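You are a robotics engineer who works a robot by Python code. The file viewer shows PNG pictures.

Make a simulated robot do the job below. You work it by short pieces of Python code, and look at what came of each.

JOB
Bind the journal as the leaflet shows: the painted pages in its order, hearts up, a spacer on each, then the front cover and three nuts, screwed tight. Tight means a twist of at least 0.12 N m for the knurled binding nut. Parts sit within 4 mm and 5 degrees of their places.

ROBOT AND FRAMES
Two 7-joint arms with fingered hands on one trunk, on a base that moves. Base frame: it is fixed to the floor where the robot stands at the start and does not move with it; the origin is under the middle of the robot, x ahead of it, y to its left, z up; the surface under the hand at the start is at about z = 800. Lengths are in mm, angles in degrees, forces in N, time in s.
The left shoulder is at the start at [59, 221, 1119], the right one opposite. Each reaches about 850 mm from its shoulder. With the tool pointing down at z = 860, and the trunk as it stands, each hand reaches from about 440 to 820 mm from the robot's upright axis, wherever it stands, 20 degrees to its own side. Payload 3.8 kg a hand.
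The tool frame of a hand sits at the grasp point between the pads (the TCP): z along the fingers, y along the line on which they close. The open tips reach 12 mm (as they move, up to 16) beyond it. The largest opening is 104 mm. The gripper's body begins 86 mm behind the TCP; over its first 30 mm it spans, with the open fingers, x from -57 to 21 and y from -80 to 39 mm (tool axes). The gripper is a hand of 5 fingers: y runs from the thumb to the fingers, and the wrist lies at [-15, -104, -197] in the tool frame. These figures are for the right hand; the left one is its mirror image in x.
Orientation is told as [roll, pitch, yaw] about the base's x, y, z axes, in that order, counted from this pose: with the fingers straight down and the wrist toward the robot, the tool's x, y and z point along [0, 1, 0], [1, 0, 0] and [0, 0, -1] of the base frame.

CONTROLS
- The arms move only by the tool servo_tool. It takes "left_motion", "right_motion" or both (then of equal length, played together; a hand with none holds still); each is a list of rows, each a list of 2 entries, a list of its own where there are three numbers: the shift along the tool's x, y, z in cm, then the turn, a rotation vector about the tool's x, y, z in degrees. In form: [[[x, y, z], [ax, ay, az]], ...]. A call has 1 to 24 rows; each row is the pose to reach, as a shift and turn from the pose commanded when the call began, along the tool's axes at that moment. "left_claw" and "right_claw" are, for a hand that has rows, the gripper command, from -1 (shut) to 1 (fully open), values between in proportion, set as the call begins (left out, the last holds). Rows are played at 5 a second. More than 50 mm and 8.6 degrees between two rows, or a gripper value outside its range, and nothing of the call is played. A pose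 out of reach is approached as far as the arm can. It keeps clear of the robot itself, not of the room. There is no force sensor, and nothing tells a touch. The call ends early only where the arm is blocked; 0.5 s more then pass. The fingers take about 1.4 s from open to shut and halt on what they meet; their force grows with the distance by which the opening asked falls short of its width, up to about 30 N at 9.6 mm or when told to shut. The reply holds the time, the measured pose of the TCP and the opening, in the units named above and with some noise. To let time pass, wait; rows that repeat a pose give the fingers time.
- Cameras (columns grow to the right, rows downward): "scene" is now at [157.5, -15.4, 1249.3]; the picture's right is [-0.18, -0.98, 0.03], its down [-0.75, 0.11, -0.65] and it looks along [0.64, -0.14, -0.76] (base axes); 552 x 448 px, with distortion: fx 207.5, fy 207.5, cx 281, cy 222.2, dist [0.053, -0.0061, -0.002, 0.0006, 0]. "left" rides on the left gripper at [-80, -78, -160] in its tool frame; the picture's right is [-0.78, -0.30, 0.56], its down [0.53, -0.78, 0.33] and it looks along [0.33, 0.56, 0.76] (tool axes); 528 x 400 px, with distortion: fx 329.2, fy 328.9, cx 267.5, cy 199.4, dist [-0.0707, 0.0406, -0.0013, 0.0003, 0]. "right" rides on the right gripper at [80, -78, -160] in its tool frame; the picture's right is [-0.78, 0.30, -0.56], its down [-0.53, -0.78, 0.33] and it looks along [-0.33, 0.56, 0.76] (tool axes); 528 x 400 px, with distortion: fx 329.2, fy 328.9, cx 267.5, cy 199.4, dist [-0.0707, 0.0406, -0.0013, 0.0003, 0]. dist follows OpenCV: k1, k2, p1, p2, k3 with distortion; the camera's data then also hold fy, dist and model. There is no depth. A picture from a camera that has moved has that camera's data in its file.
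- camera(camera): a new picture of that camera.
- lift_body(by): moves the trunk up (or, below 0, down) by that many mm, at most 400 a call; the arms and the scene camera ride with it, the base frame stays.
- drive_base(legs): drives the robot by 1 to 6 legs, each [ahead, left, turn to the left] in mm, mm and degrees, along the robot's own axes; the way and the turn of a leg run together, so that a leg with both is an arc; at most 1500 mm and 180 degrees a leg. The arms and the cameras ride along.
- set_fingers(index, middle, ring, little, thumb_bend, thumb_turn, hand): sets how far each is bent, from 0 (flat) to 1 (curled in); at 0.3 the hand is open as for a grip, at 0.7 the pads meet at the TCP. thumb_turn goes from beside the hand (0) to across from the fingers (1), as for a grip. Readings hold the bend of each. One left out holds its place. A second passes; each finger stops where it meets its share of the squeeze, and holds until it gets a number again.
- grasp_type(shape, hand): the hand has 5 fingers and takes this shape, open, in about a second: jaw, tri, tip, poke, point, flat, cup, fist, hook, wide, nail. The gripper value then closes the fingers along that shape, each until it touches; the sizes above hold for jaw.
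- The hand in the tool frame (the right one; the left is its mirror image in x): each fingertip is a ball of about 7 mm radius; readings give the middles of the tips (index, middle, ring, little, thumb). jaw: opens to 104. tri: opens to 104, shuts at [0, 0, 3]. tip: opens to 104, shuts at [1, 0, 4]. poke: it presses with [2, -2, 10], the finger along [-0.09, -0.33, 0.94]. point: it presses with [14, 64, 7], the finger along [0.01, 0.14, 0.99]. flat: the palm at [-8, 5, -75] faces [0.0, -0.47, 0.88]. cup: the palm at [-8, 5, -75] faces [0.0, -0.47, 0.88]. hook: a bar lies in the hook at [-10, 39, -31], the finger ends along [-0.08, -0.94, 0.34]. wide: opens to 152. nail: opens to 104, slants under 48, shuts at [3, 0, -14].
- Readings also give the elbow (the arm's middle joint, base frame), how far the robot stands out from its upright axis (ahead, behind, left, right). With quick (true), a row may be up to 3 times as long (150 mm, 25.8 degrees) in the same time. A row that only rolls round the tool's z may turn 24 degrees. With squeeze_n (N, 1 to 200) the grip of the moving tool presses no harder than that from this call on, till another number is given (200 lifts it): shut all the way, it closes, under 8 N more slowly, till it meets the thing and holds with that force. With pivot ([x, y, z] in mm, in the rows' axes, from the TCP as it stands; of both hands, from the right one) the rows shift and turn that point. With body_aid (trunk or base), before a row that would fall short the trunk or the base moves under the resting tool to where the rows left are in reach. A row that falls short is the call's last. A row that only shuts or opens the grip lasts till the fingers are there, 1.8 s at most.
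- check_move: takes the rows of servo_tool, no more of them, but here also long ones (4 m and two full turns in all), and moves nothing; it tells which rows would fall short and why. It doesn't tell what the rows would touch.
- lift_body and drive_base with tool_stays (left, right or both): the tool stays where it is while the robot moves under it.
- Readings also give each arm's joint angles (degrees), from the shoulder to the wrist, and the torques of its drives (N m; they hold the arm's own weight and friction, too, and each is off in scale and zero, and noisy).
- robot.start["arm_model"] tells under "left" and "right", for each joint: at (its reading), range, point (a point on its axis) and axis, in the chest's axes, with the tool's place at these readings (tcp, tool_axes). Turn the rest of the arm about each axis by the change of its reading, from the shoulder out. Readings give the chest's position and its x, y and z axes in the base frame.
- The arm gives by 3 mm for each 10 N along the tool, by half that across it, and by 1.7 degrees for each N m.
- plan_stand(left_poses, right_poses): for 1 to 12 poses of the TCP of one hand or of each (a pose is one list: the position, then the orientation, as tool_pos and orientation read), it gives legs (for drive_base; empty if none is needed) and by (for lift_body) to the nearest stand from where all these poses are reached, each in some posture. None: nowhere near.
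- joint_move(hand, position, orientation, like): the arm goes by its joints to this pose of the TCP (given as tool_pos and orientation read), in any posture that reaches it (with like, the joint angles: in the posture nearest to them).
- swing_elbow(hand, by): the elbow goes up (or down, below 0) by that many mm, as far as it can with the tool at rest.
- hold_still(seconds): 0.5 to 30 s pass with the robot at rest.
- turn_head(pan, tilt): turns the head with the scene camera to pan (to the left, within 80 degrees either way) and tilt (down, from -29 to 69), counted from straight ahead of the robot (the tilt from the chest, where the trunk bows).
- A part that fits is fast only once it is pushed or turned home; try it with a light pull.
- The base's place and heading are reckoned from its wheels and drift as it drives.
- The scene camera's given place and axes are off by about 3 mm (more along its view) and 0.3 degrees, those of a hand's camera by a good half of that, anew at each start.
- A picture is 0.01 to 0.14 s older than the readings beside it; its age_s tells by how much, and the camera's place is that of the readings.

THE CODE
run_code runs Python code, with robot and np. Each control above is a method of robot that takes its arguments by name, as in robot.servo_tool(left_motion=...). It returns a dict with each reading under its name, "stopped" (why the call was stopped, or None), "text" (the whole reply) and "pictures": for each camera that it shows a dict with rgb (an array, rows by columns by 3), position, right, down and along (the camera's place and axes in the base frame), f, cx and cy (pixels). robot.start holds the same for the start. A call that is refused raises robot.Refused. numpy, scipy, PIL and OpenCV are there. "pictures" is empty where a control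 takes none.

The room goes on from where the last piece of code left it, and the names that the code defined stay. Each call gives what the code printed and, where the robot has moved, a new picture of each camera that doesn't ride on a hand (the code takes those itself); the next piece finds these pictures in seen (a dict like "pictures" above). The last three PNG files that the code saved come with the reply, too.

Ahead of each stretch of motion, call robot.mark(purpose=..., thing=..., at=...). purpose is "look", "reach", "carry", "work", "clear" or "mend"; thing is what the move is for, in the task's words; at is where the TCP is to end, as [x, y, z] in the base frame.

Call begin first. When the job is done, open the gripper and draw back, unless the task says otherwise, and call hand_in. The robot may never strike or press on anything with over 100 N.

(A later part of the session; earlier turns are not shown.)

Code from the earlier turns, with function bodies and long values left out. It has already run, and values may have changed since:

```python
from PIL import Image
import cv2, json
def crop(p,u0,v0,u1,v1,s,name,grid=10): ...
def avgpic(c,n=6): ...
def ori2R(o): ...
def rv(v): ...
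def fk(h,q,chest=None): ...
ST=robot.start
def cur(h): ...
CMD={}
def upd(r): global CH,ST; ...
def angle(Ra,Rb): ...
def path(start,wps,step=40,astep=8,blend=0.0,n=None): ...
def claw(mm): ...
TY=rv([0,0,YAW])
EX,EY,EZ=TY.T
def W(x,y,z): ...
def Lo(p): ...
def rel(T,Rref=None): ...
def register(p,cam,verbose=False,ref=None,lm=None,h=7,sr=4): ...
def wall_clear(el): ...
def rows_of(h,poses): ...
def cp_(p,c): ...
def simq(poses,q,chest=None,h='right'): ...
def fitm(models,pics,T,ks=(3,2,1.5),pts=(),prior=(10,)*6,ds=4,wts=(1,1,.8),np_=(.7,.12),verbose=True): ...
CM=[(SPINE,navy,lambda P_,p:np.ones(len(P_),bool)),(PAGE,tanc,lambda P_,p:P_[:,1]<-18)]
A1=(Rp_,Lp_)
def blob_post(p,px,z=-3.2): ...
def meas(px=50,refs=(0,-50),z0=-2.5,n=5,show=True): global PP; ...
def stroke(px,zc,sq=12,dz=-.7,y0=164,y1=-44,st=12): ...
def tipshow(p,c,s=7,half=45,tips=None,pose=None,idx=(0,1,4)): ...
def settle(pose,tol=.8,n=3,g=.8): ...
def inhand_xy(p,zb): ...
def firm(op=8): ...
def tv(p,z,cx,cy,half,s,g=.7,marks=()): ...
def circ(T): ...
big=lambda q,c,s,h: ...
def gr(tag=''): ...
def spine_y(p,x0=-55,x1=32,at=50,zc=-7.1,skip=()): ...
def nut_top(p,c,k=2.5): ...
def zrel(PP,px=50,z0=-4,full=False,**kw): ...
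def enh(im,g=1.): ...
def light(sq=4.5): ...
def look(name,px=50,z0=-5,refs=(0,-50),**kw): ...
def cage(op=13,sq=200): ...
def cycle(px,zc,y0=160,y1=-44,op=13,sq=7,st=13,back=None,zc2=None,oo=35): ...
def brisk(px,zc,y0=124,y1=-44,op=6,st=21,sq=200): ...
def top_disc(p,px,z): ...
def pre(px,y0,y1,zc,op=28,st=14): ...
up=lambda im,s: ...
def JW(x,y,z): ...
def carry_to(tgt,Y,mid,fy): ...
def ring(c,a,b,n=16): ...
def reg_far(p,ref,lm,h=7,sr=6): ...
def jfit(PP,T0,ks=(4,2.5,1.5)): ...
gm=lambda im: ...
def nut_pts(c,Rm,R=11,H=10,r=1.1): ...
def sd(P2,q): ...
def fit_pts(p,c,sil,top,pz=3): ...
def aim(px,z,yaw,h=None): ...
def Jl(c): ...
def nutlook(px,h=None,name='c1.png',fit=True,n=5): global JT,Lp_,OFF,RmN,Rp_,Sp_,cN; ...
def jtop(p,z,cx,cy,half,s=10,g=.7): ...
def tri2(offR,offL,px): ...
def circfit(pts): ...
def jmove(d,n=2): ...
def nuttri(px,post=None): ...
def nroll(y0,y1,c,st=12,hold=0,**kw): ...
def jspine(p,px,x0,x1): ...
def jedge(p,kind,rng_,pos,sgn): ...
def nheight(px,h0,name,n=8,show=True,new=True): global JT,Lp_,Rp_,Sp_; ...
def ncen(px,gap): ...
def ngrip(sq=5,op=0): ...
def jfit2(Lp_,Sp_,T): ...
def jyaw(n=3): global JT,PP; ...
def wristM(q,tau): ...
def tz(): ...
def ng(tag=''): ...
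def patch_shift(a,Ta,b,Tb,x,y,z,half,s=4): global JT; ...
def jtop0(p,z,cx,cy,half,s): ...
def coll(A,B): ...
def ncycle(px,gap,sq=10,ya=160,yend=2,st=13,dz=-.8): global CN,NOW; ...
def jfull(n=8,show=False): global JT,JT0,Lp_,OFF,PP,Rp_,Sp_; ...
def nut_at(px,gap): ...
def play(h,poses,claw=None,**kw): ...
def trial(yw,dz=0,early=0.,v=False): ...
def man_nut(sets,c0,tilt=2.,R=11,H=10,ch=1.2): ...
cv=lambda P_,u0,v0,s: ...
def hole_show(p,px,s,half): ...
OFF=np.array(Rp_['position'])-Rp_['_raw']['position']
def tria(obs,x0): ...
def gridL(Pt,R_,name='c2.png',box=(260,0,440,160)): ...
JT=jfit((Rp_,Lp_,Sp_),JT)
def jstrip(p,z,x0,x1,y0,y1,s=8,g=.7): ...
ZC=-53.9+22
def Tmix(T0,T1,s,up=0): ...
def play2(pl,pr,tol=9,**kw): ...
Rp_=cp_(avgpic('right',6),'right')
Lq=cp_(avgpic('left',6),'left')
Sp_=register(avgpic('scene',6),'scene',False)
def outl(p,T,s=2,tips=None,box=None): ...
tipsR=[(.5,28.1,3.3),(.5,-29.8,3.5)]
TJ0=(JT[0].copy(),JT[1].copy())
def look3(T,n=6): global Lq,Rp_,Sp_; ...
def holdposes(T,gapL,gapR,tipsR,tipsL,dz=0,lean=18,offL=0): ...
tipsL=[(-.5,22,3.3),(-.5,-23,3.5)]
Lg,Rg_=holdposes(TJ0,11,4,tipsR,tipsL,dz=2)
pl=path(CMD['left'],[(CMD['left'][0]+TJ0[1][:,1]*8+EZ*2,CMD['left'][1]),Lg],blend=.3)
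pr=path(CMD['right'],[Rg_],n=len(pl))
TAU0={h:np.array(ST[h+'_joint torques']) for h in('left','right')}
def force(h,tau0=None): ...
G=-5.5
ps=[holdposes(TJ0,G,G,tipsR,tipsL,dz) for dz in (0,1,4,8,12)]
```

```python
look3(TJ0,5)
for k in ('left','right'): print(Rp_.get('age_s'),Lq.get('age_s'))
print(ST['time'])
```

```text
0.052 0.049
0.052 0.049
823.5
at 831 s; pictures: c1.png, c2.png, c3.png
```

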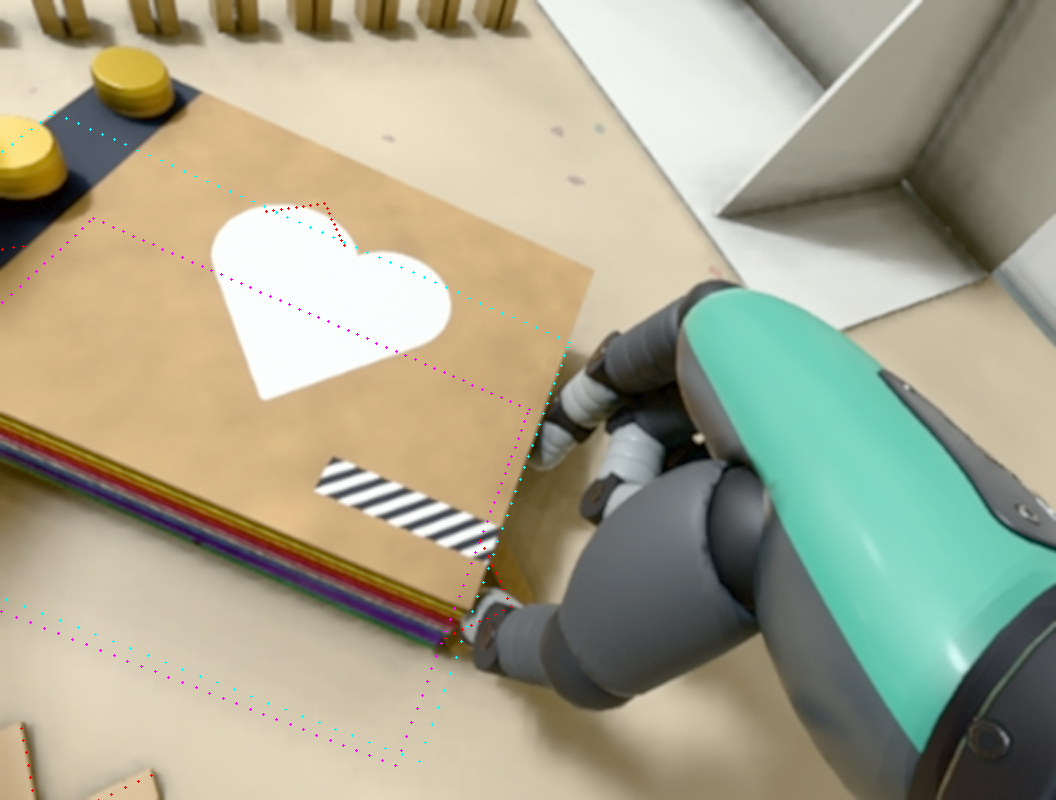

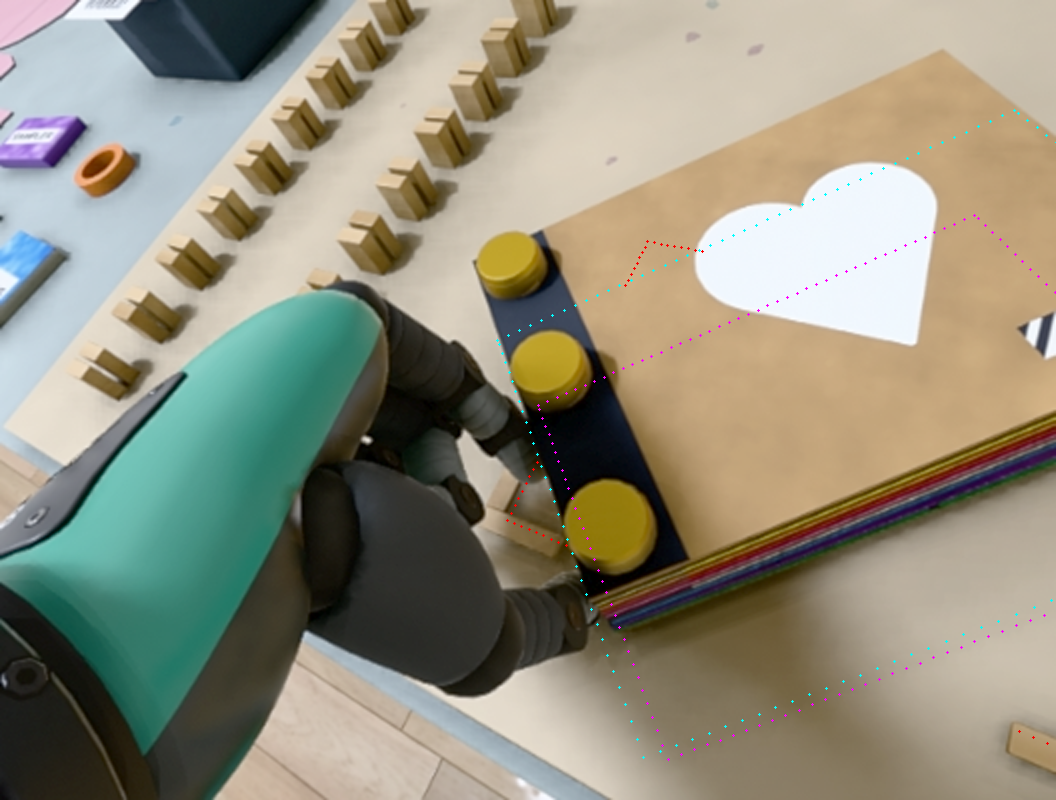

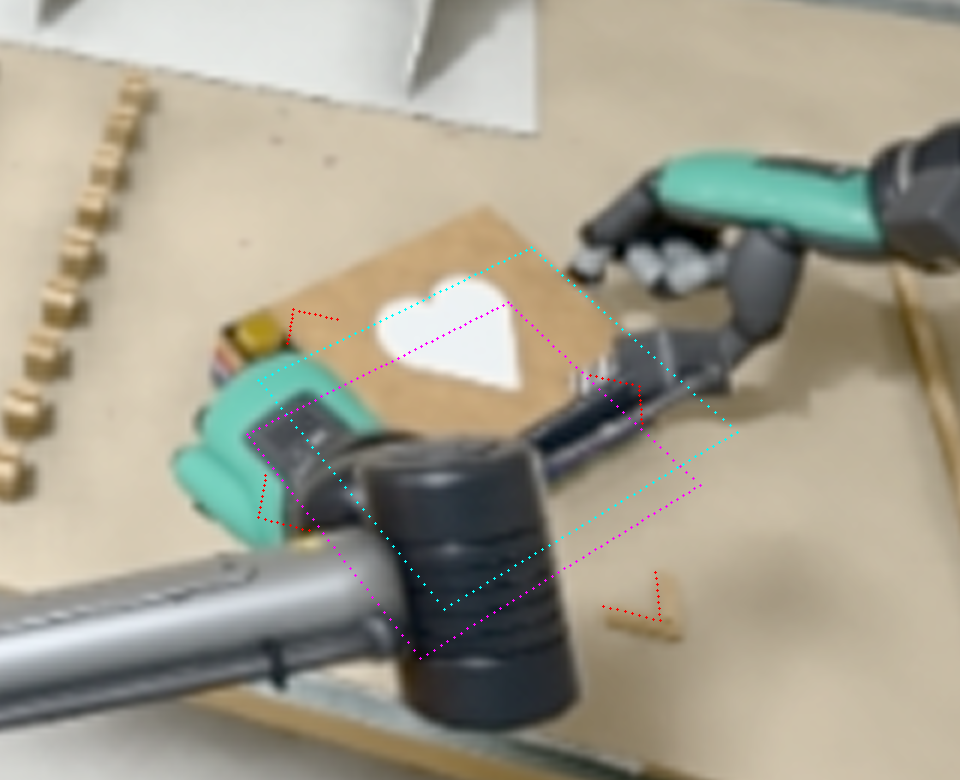

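```python
ps=[holdposes(TJ0,g,g,tipsR,tipsL,dz) for g,dz in ((-4,6),(-2,2),(3,1),(10,2))]
play2([p[0] for p in ps],[p[1] for p in ps]);print('F left',(force('left')@JT[1]).round(1),'F right',(force('right')@JT[1]).round(1))
look3(TJ0,4)
```

```text
left t 835.3 off(J) [-0.3 -1.2 -1. ] 0.2 [0.6, 24.7, 3.4] [-0.1, -23.7, 3.2] [10.63, -6.37, 5.59, 4.45, -0.69, 0.09, -0.11]
right t 835.3 off(J) [ 1.  -0.9 -2. ] 0.3 [0.4, 28.7, 4.0] [0.3, -30.0, 2.1] [6.39, 10.9, 5.65, 6.0, 0.91, 0.41, 0.2]
wall 106
F left [ 2.1 -0.7 -2. ] F right [ 0.1 -0.3 -0.2]
at 835 s; pictures: scene, c1.png, c2.png, c3.png
```

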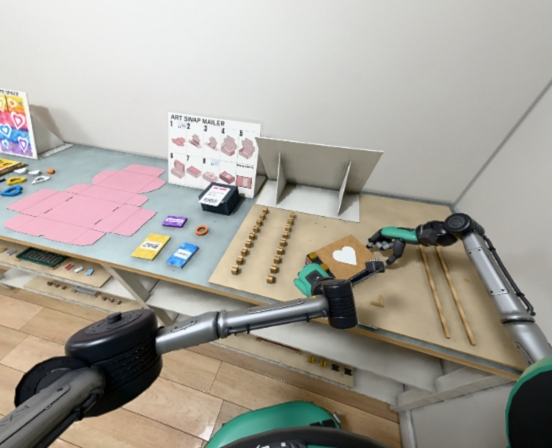

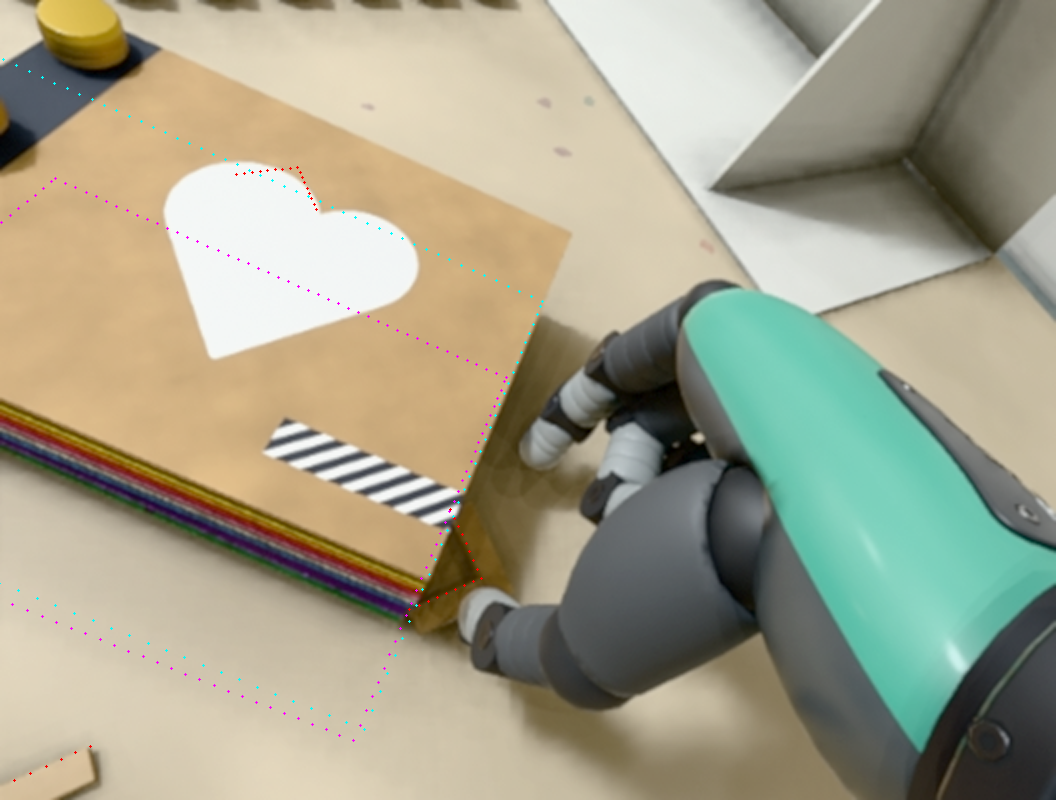

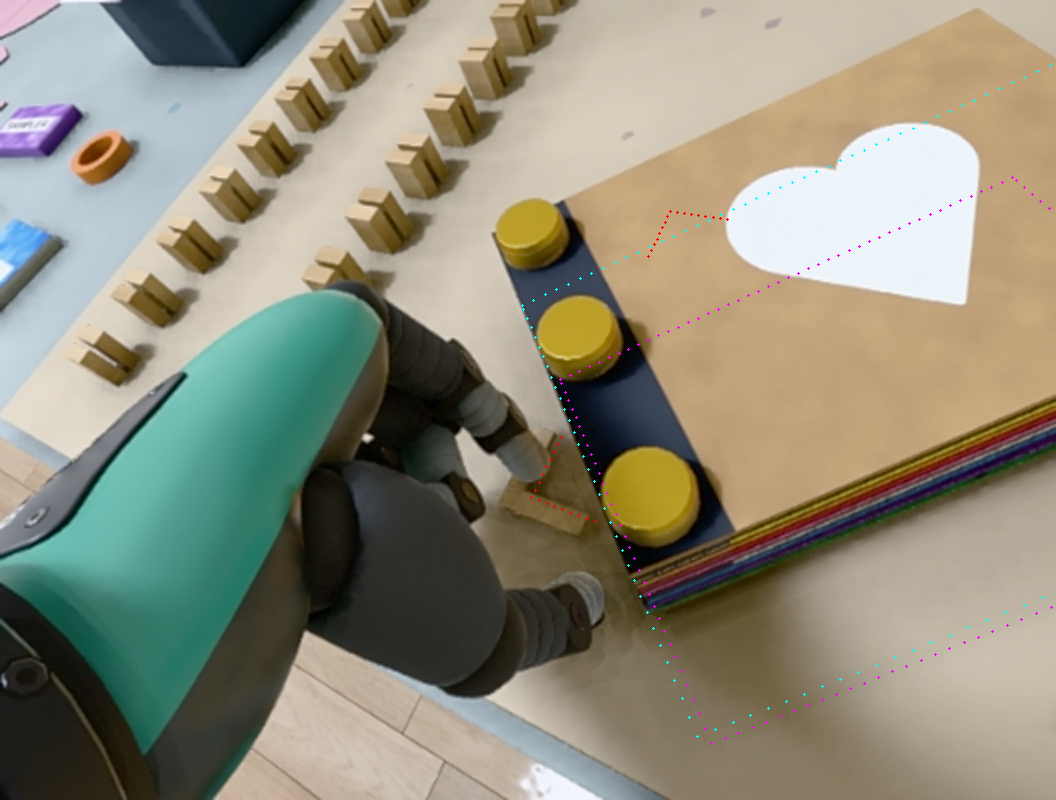

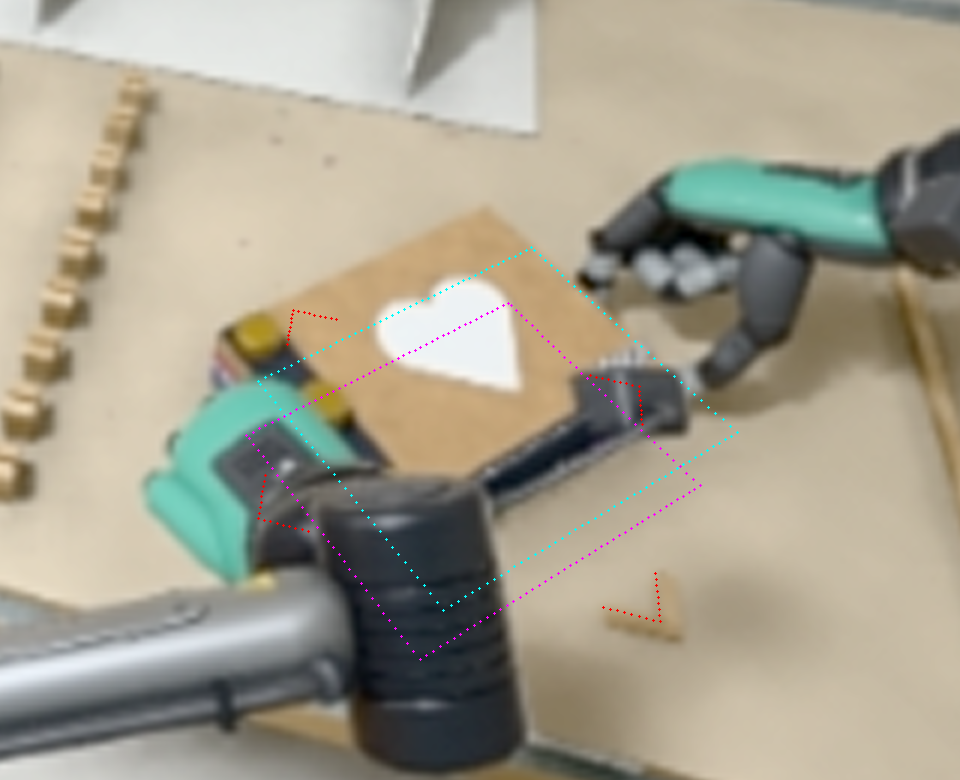

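```python
def jfit3(T,n=6,ks=(5,3,2,1.5),prior=(6,6,2,1.5,1.5,3),pts=()):
    global Rp_,Lq,Sp_,JT,OFF
    Rp_=cp_(avgpic('right',n),'right');Lq=cp_(avgpic('left',n),'left');Sp_=register(avgpic('scene',n),'scene',False)
    if pts: T=fitm(CM,[Rp_,Lq,Sp_],T,ks=(0,),pts=pts,prior=(30,30,3,2,2,20))
    for i in range(2): T=fitm(CM,[Rp_,Lq,Sp_],T,ks=ks,np_=(2.,.25),prior=prior,verbose=i)
    JT=T;OFF=np.array(Rp_['position'])-Rp_['_raw']['position'];print(rel(T),'centre',Lo(JW(0,-77.5,-7.1)).round(1))
    Image.fromarray(outl(Rp_,T)).save('c1.png');Image.fromarray(outl(Lq,T)).save('c2.png');Image.fromarray(outl(Sp_,T,6,box=(270,200,430,330))).save('c3.png')
pts=[(0,(65,-167.5,1.5),(285.5,116.5)),(0,(-65,-167.5,1.5),(212,291)),(0,(65,-14.4,1.5),(80,24)),(1,(65,12.5,1.5),(246,117)),(1,(65,-14.4,1.5),(282,100)),(1,(-65,-14.4,1.5),(367,265.5)),(1,(-65,12.5,1.5),(315,286)),(1,(65,-167.5,1.5),(488,4)),(2,(65,-167.5,1.5),(350.5,234))]
jfit3((TJ0[0]+TJ0[1][:,0]*40,TJ0[1]),pts=pts)
```

```text
cam [ 0.3 -1.8  2.4  0.   0.  -0. ]
  n 96 mad 0.08;  n 112 mad 0.09;  n 89 mad 0.63; cam [ 0.7 -2.7  2.  -0.2 -0.2  0. ]
(array([-28.58,  -1.73,  -9.85]), array([-0.44,  0.24, 44.5 ])) centre [ 25.7 -57.   -7.9]
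at 835 s; pictures: c1.png, c2.png, c3.png
```

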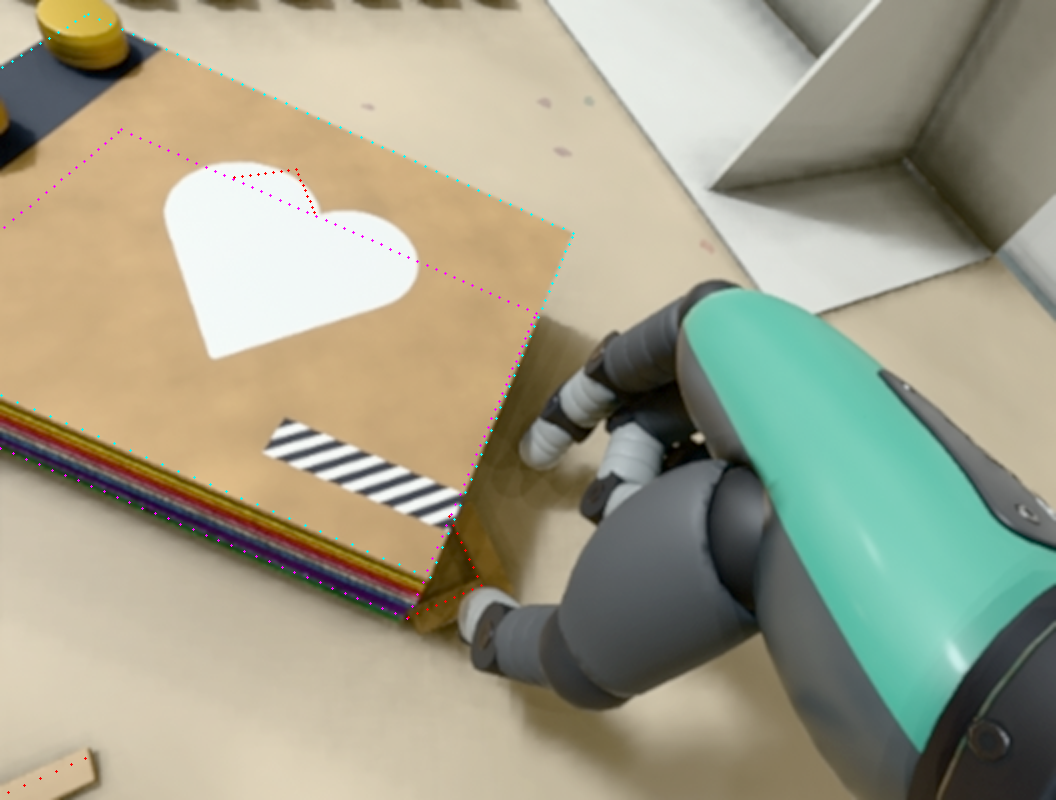

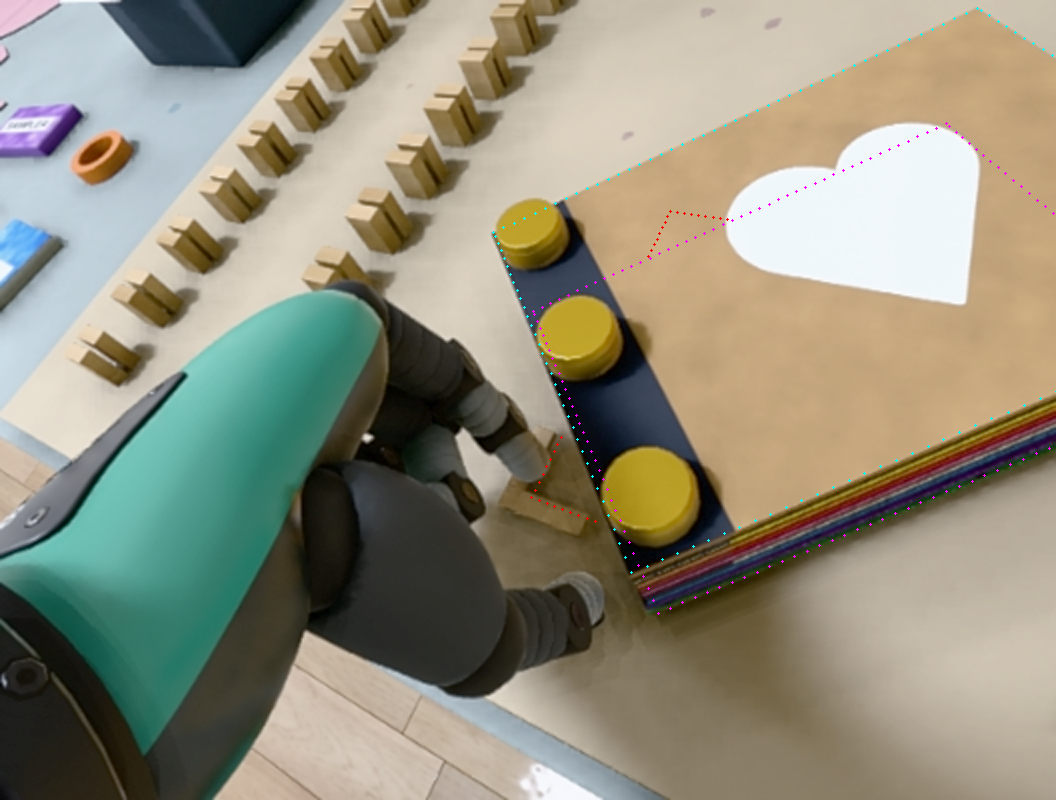

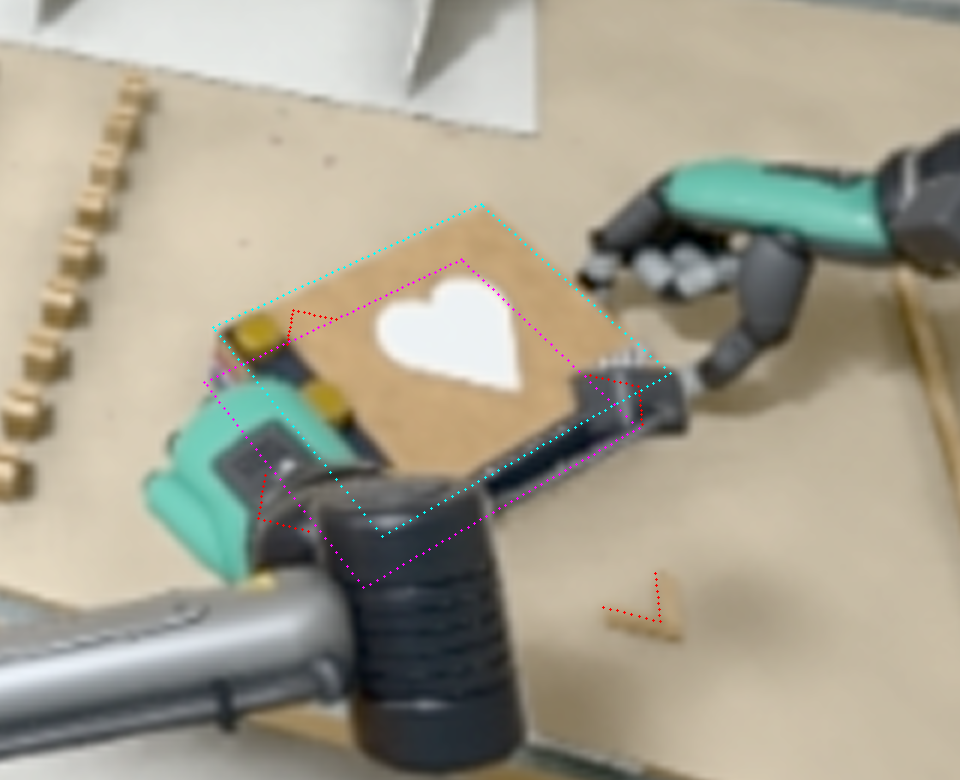

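```python
def hold2(T,gL,gR,dz=0,lean=18,xL=0.,xR=11.):
    """left: index only at xL; right: index at xR, thumb behind it"""
    t,R=T;J=lambda x,y,z:t+R@np.array([x,y,z+8.6])
    Rl=R@rv([-lean,0,0])@ori2R([0,0,0]);Rr=R@rv([lean,0,0])@ori2R([0,0,0])
    return (J(xL,12.5+7.3+gL,ZC+dz)-Rl@np.array(iL),Rl),(J(xR,-167.5-7.3-gR,ZC+dz)-Rr@np.array([.5,28.4,3.6]),Rr)
iL=(-.3,44.5,3.6)
TJ1=(TJ0[0]+TJ0[1][:,0]*35.5,TJ0[1].copy());print(rel(TJ1))
a,b=hold2(TJ1,8,8,1),hold2(TJ1,2,2,0)
n=4
pl=path(CMD['left'],[a[0],b[0]],n=n);pr=path(CMD['right'],[a[1],b[1]],n=n)
Q,E,t=simq(pr,ST['right_joint angles']);print(t);assert min(wall_clear(e) for e in E)>55
play2(pl,pr,left_claw=claw(75))
TAU0={h:np.array(ST[h+'_joint torques']) for h in('left','right')}
look3(TJ1,3)
```

```text
(array([-30.71,  -3.58,  -8.32]), array([-0.09, -0.08, 44.58]))
wall 107 table 146 err 0.0 min|j6| 76 margin [73, 57, 132, 56, 98, 38, 144] maxdq 1
left t 836.5 off(J) [-0.7 -0.3  0.3] 0.1 [-0.1, 43.8, 3.5] [-0.4, -46.5, 3.3] [10.16, -6.24, 5.65, 4.97, -0.82, 0.04, -0.07]
right t 836.5 off(J) [ 0.4 -1.5 -0.7] 0.3 [0.4, 28.7, 4.0] [0.3, -30.0, 2.1] [6.67, 9.68, 5.83, 5.95, 1.06, 0.4, 0.14]
wall 114
at 837 s; pictures: scene, c1.png, c2.png, c3.png
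```

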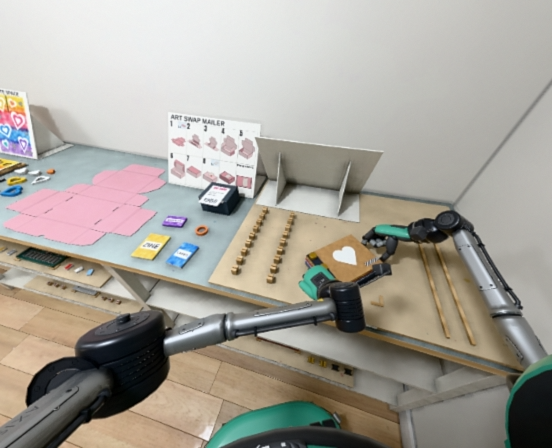

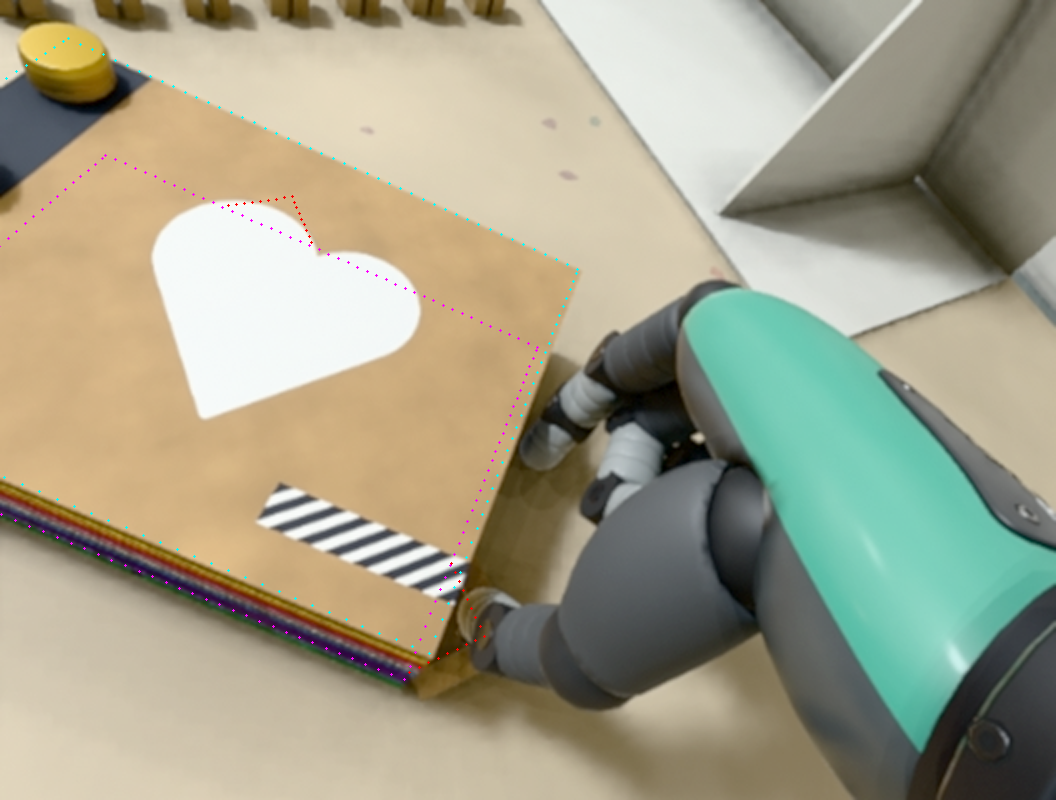

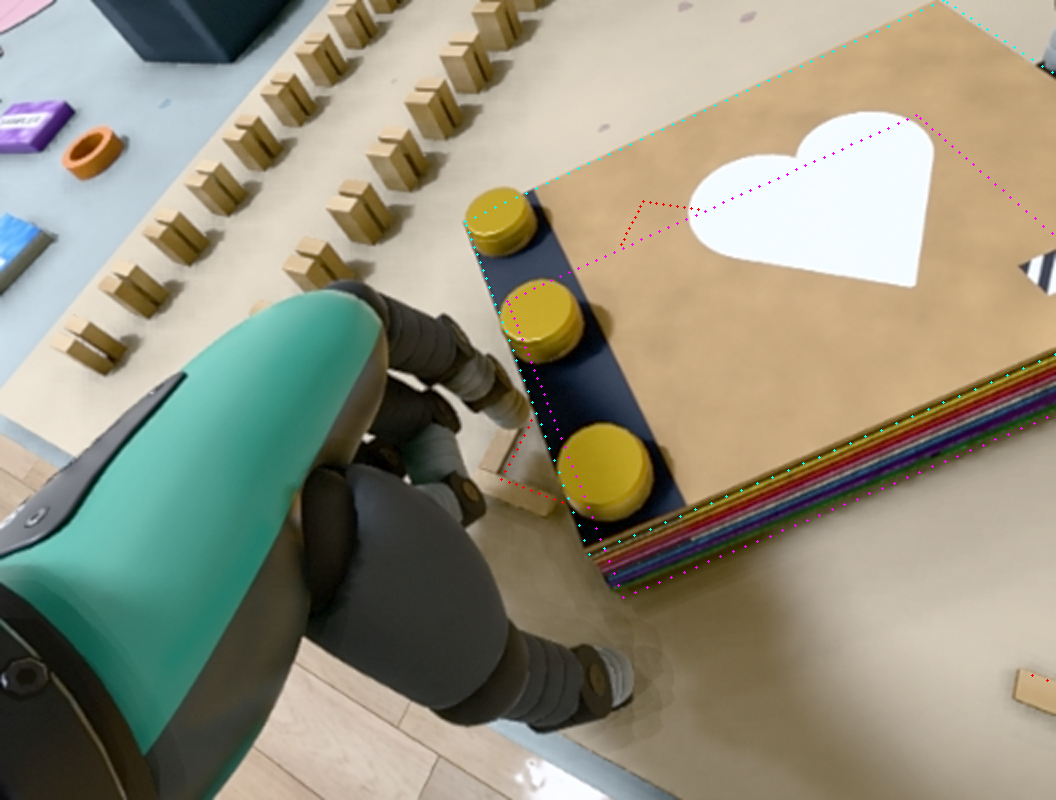

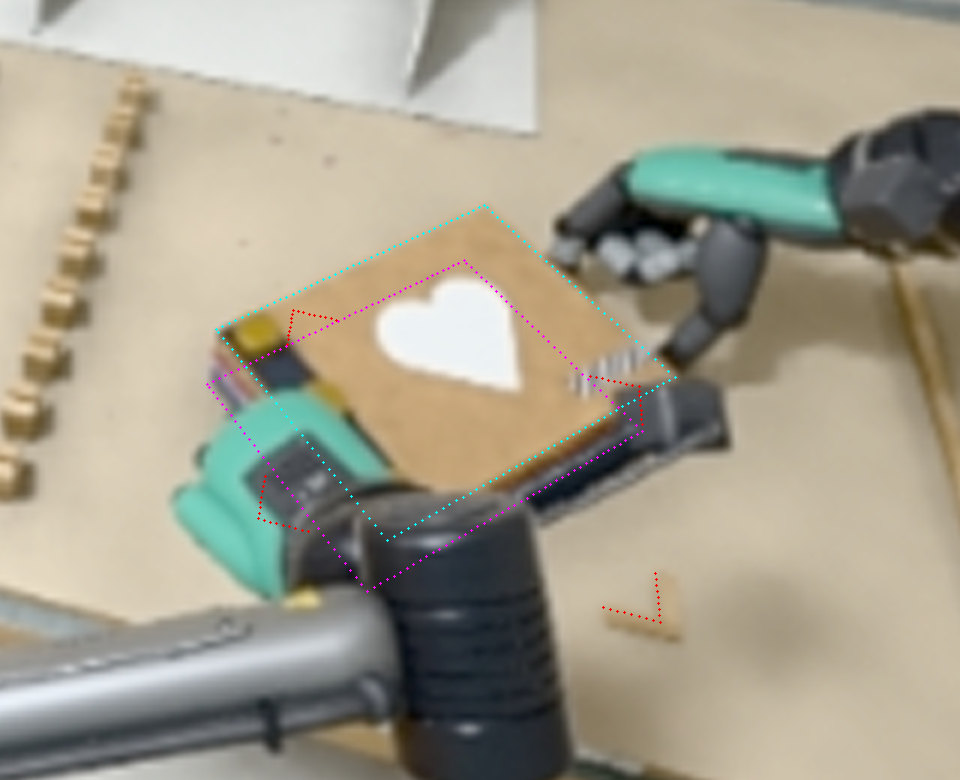

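```python
G=-5.
ps=[hold2(TJ1,g,g,dz) for g,dz in ((-1.5,0),(G,0),(G,0))]
play2([p[0] for p in ps],[p[1] for p in ps]);print('F left',(force('left')@JT[1]).round(1),'F right',(force('right')@JT[1]).round(1))
A0=robot.camera(camera='left')['pictures']['left'];B0=robot.camera(camera='right')['pictures']['right']
ps=[hold2(TJ1,G,G,dz) for dz in (3,6,9)]
play2([p[0] for p in ps],[p[1] for p in ps]);print('F left',(force('left')@JT[1]).round(1),'F right',(force('right')@JT[1]).round(1))
r1=robot.camera(camera='left');A1=r1['pictures']['left'];r2=robot.camera(camera='right');B1=r2['pictures']['right'];print(r1.get('time'),r2.get('time'))
def pair(a,b): return np.hstack([gm(a['rgb']),gm(b['rgb'])])
Image.fromarray(cv2.resize(np.vstack([pair(A0,B0),pair(A1,B1)]),None,fx=1.5,fy=1.5,interpolation=cv2.INTER_CUBIC)).save('c1.png')
```

```text
left t 837.6 off(J) [-0.8  0.8  0.7] 0.6 [1.8, 44.1, 2.7] [-0.4, -46.5, 3.3] [10.64, -9.2, 5.46, 4.4, -1.12, 1.42, -0.06]
right t 837.6 off(J) [-0.2 -2.8 -0.9] 0.4 [0.4, 28.7, 4.0] [-0.6, -29.0, 3.5] [6.22, 6.75, 3.13, 7.07, 2.41, -0.25, 0.37]
wall 111
F left [ 0.5 -7.9 -2.6] F right [1.3 7.3 0.1]
Traceback (most recent call last):
  File "code343", line 5, in <module>
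    ps=[hold2(TJ1,G,G,dz) for dz in (3,6,9)]
        ~~~~~^^^^^^^^^^^^
  File "code342", line 4, in hold2
    Rl=R@rv([-lean,0,0])@ori2R([0,0,0]);Rr=R@rv([lean,0,0])@ori2R([0,0,0])
                         ~~~~~^^^^^^^^^
  File "code6", line 6, in ori2R
    def ori2R(o): return Rot.from_euler('xyz',o,degrees=True).as_matrix()@B0
                         ~~~~~~~~~~~~~~~~~~~~~~~~~~~~~~~~~~~~~~~~~~~~~~~~^~~
ValueError: matmul: Input operand 1 does not have enough dimensions (has 0, gufunc core with signature (n?,k),(k,m?)->(n?,m?) requires 1)
at 838 s; pictures: scene
```

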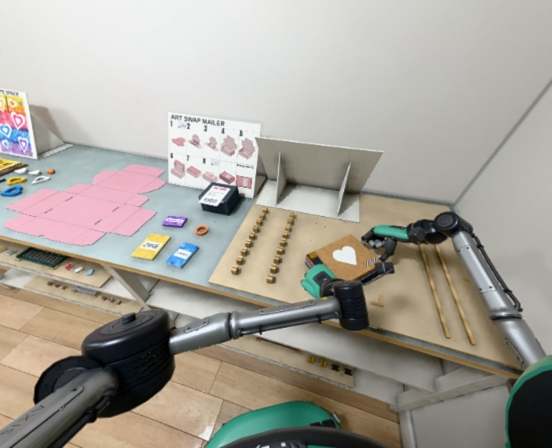

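```python
picR0=B0;picL0=A0;B0=np.array([[0,1,0],[1,0,0],[0,0,-1.]])
import types
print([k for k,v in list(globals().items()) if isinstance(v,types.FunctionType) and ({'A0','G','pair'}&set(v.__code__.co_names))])
assert angle(cur('right')[1],CMD['right'][1])<1
ps=[hold2(TJ1,G,G,dz) for dz in (3,6,9)]
play2([p[0] for p in ps],[p[1] for p in ps]);print('F left',(force('left')@JT[1]).round(1),'F right',(force('right')@JT[1]).round(1))
r1=robot.camera(camera='left');picL1=r1['pictures']['left'];r2=robot.camera(camera='right');picR1=r2['pictures']['right'];print(r1.get('time'),r2.get('time'))
def pair_(a,b): return np.hstack([gm(a['rgb']),gm(b['rgb'])])
Image.fromarray(cv2.resize(np.vstack([pair_(picL0,picR0),pair_(picL1,picR1)]),None,fx=1.5,fy=1.5,interpolation=cv2.INTER_CUBIC)).save('c1.png')
```

```text
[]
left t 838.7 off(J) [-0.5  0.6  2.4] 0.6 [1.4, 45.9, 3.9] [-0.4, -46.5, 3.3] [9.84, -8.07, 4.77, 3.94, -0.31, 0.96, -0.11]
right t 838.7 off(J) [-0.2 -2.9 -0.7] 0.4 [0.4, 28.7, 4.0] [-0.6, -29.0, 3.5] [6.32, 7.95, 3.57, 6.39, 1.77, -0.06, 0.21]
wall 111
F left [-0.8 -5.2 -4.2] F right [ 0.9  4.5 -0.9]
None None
at 839 s; pictures: scene, c1.png
```

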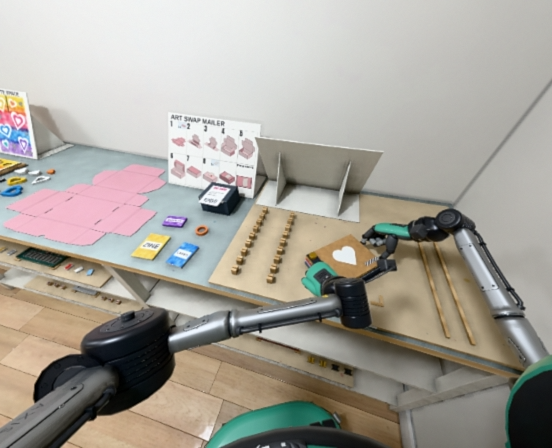

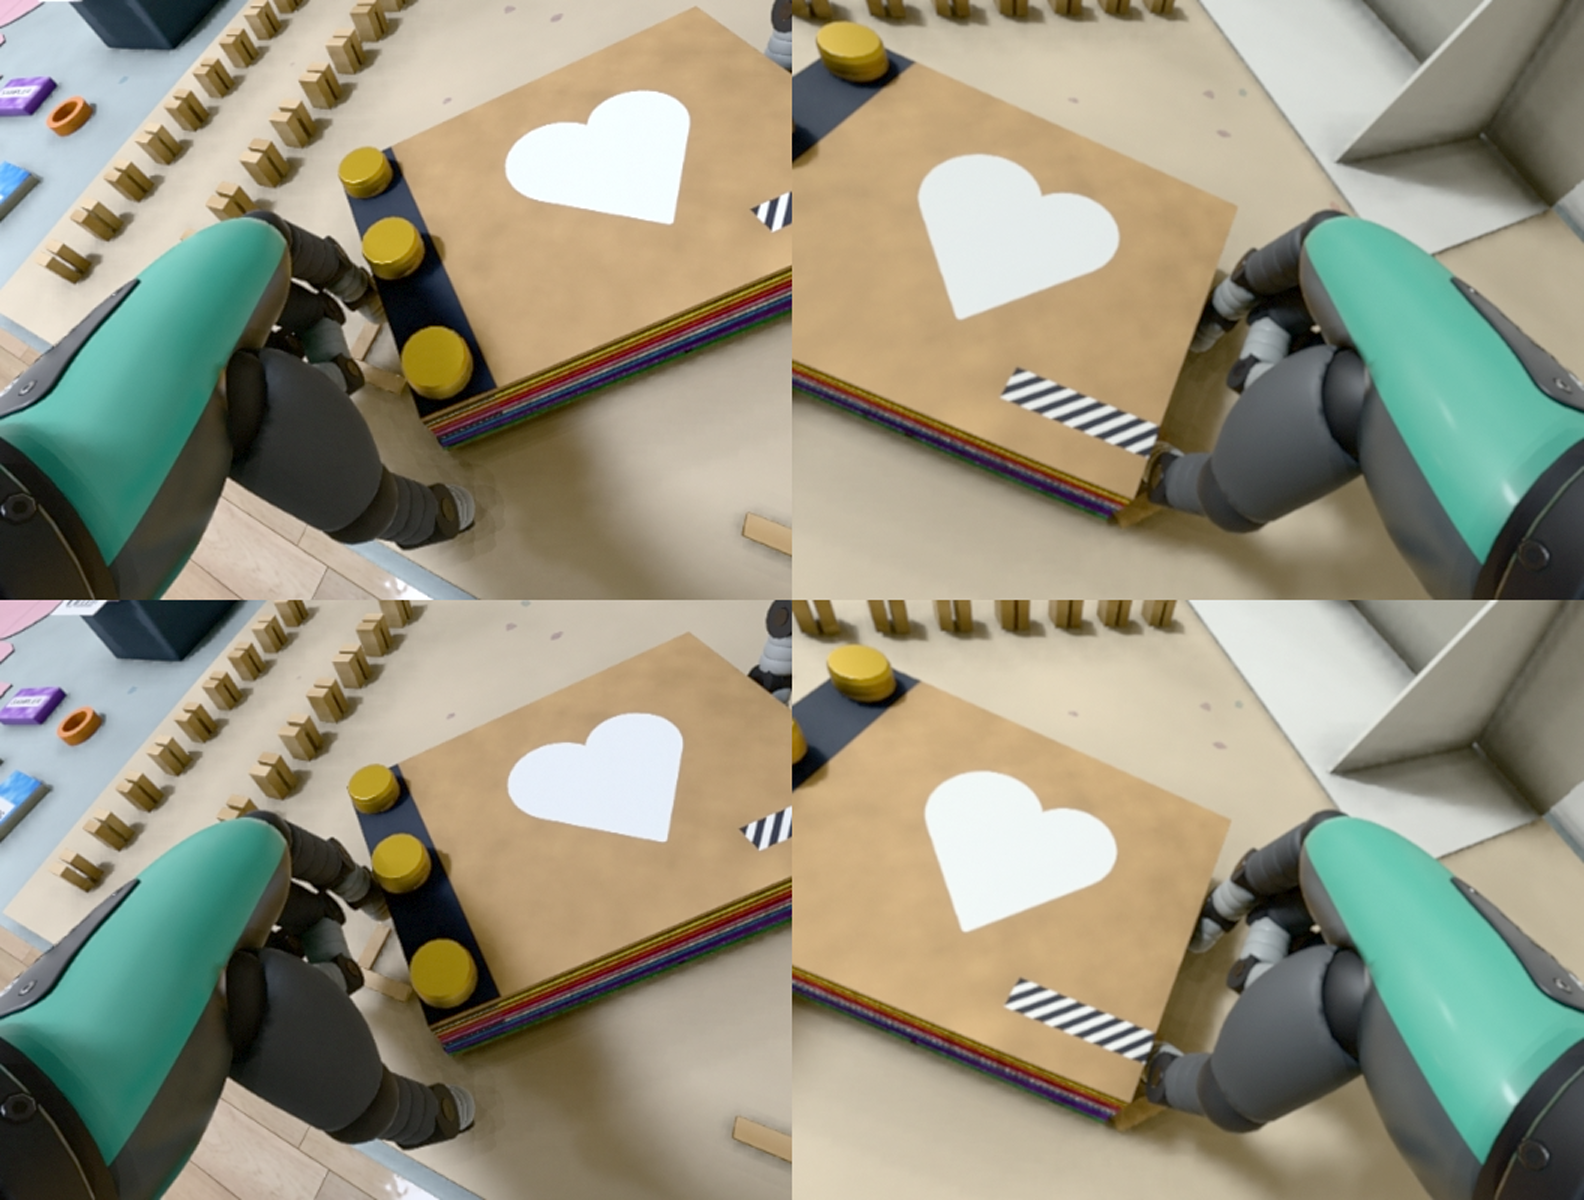

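```python
G=-8.5
ps=[hold2(TJ1,g,g,dz) for g,dz in ((-2.5,4),(-2.5,-1),(-6,-1),(G,-1))]
play2([p[0] for p in ps],[p[1] for p in ps]);FL,FR=force('left')@JT[1],force('right')@JT[1];print('F left',FL.round(1),'F right',FR.round(1))
picL0=robot.camera(camera='left')['pictures']['left'];picR0=robot.camera(camera='right')['pictures']['right']
assert abs(FL[1])<25
ps=[hold2(TJ1,G,G,dz) for dz in (2,5,8)]
play2([p[0] for p in ps],[p[1] for p in ps]);print('F left',(force('left')@JT[1]).round(1),'F right',(force('right')@JT[1]).round(1))
picL1=robot.camera(camera='left')['pictures']['left'];picR1=robot.camera(camera='right')['pictures']['right']
Image.fromarray(cv2.resize(np.vstack([pair_(picL0,picR0),pair_(picL1,picR1)]),None,fx=1.5,fy=1.5,interpolation=cv2.INTER_CUBIC)).save('c1.png')
```

```text
left t 843.2 off(J) [-0.2  3.7  0.8] 1.3 [2.9, 45.6, 3.6] [-0.4, -46.5, 3.3] [10.87, -10.79, 6.3, 4.98, -1.19, 2.79, -0.12]
right t 843.2 off(J) [ 0.4 -5.  -0.5] 0.7 [0.4, 28.7, 4.0] [-1.5, -27.7, 2.1] [5.17, 4.54, 0.45, 7.31, 3.55, -0.91, 0.46]
wall 116
F left [  0.6 -14.6  -4.7] F right [ 1.9 13.5 -0.8]
left t 844.2 off(J) [-2.2  1.6  0.8] 0.9 [2.9, 45.6, 3.6] [-0.4, -46.5, 3.3] [10.67, -9.29, 5.21, 5.02, -0.89, 2.14, -0.05]
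right t 844.2 off(J) [ 0.1 -4.8  1.3] 0.5 [0.4, 28.7, 4.0] [-1.5, -27.7, 2.1] [5.88, 5.7, 1.23, 6.84, 3.0, -0.56, 0.41]
wall 111
F left [  0.1 -11.   -4.4] F right [ 2.1 10.6 -1. ]
at 845 s; pictures: scene, c1.png
```

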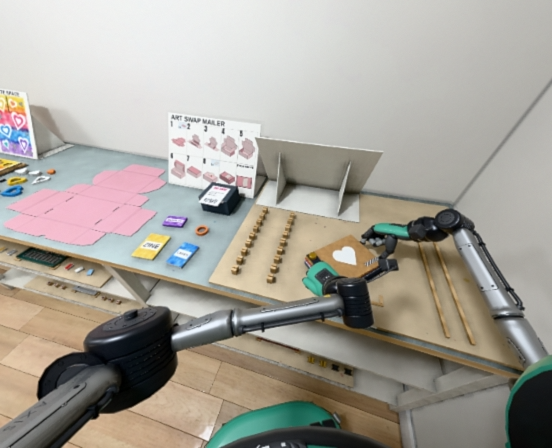

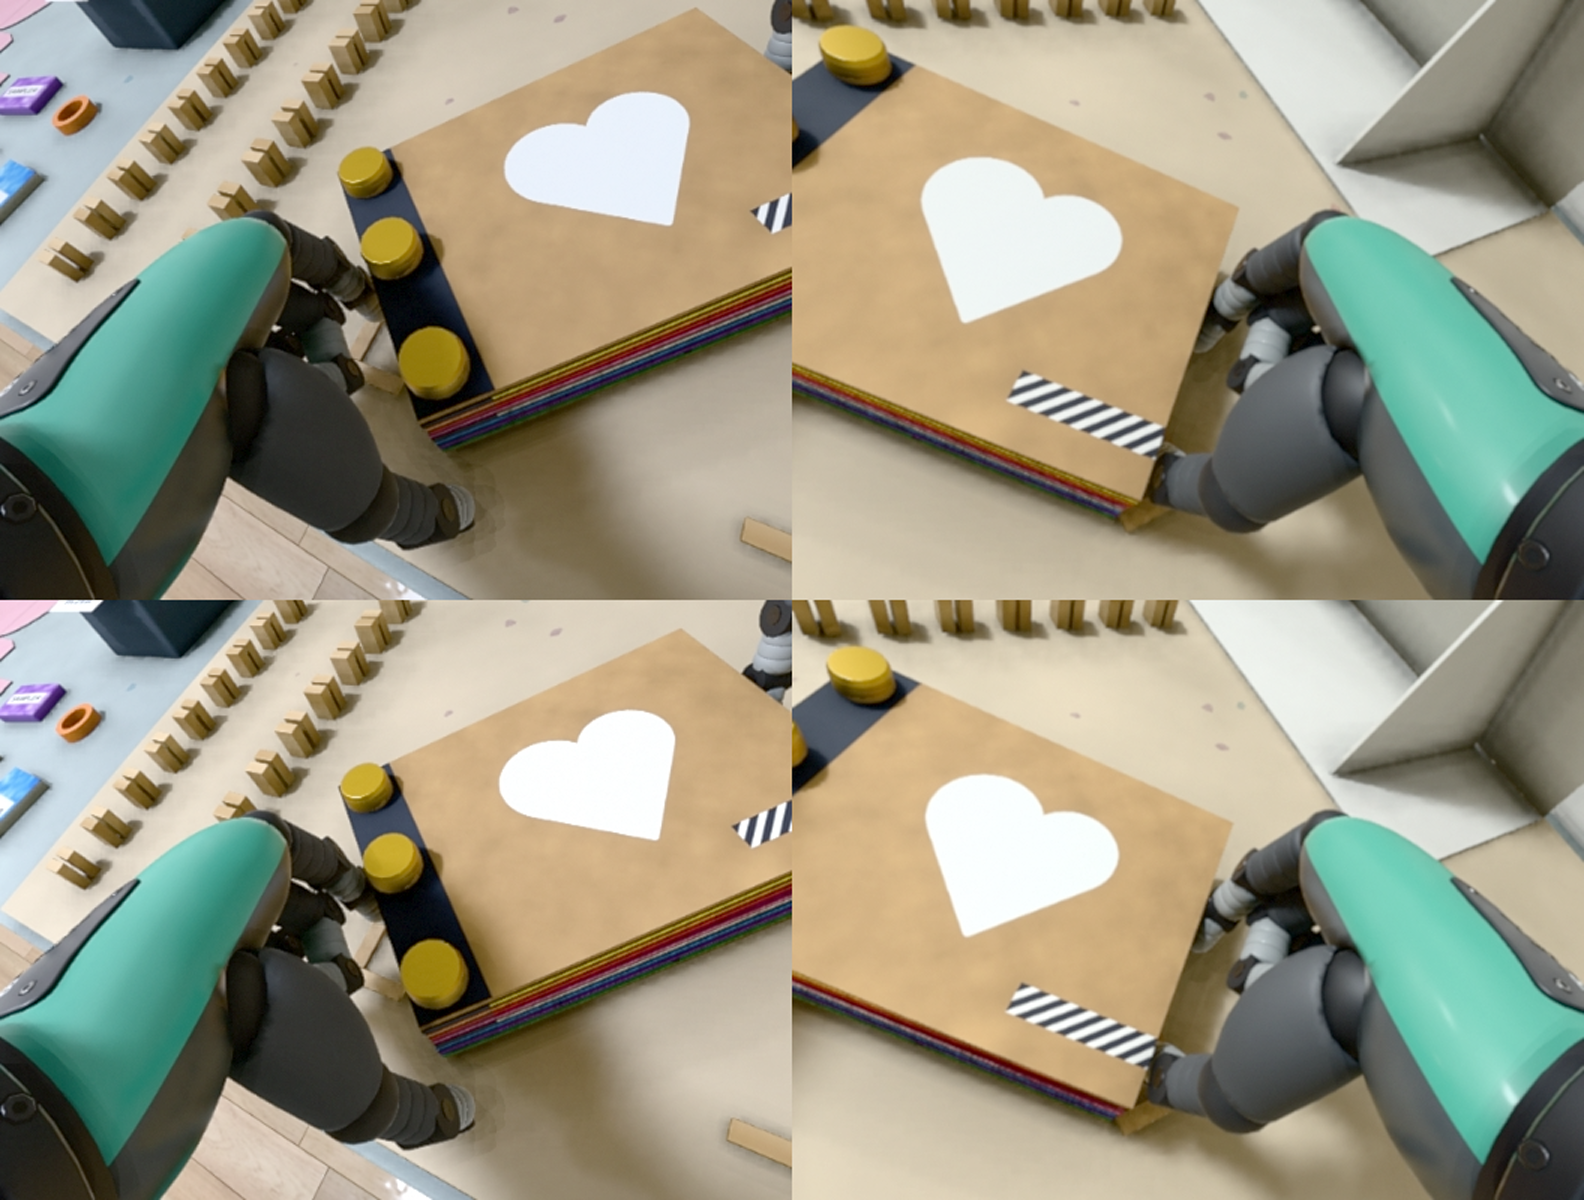

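```python
LE=36
ps=[hold2(TJ1,g,g,dz,le) for g,dz,le in ((0,7,18),(3,4,24),(3,2,30),(2,0,LE))]
HOME2=(W(4,3,-8.6),TY.copy())
seq=[hold2(Tmix(TJ1,HOME2,s,12),-8,-8,0,LE) for s in np.linspace(0,1,7)]
al=ps+seq
Q,E,t=simq([p[0] for p in al],ST['left_joint angles'],h='left');print('L',t,E[3].round(),E[-1].round())
Q,E,t=simq([p[1] for p in al],ST['right_joint angles']);print('R',t,E[3].round(),E[-1].round())
print(robot.check_move(left_motion=rows_of('left',[p[0] for p in al]),right_motion=rows_of('right',[p[1] for p in al]))['text'].split('\n')[0])
crop(avgpic('left',5),215,150,295,230,12,'c2.png');crop(avgpic('right',5),240,160,320,240,12,'c3.png')
```

```text
L wall 693 table 234 err 0.0 min|j6| 26 margin [99, 19, 46, 43, 122, 23, 43] maxdq 14 [ 101.  271. 1005.] [ 144.  347. 1107.]
R wall 109 table 138 err 0.0 min|j6| 61 margin [43, 34, 114, 23, 88, 30, 141] maxdq 9 [ 210. -342.  997.] [  -2. -319.  958.]
every row is in reach
at 849 s; pictures: scene, c2.png, c3.png
```

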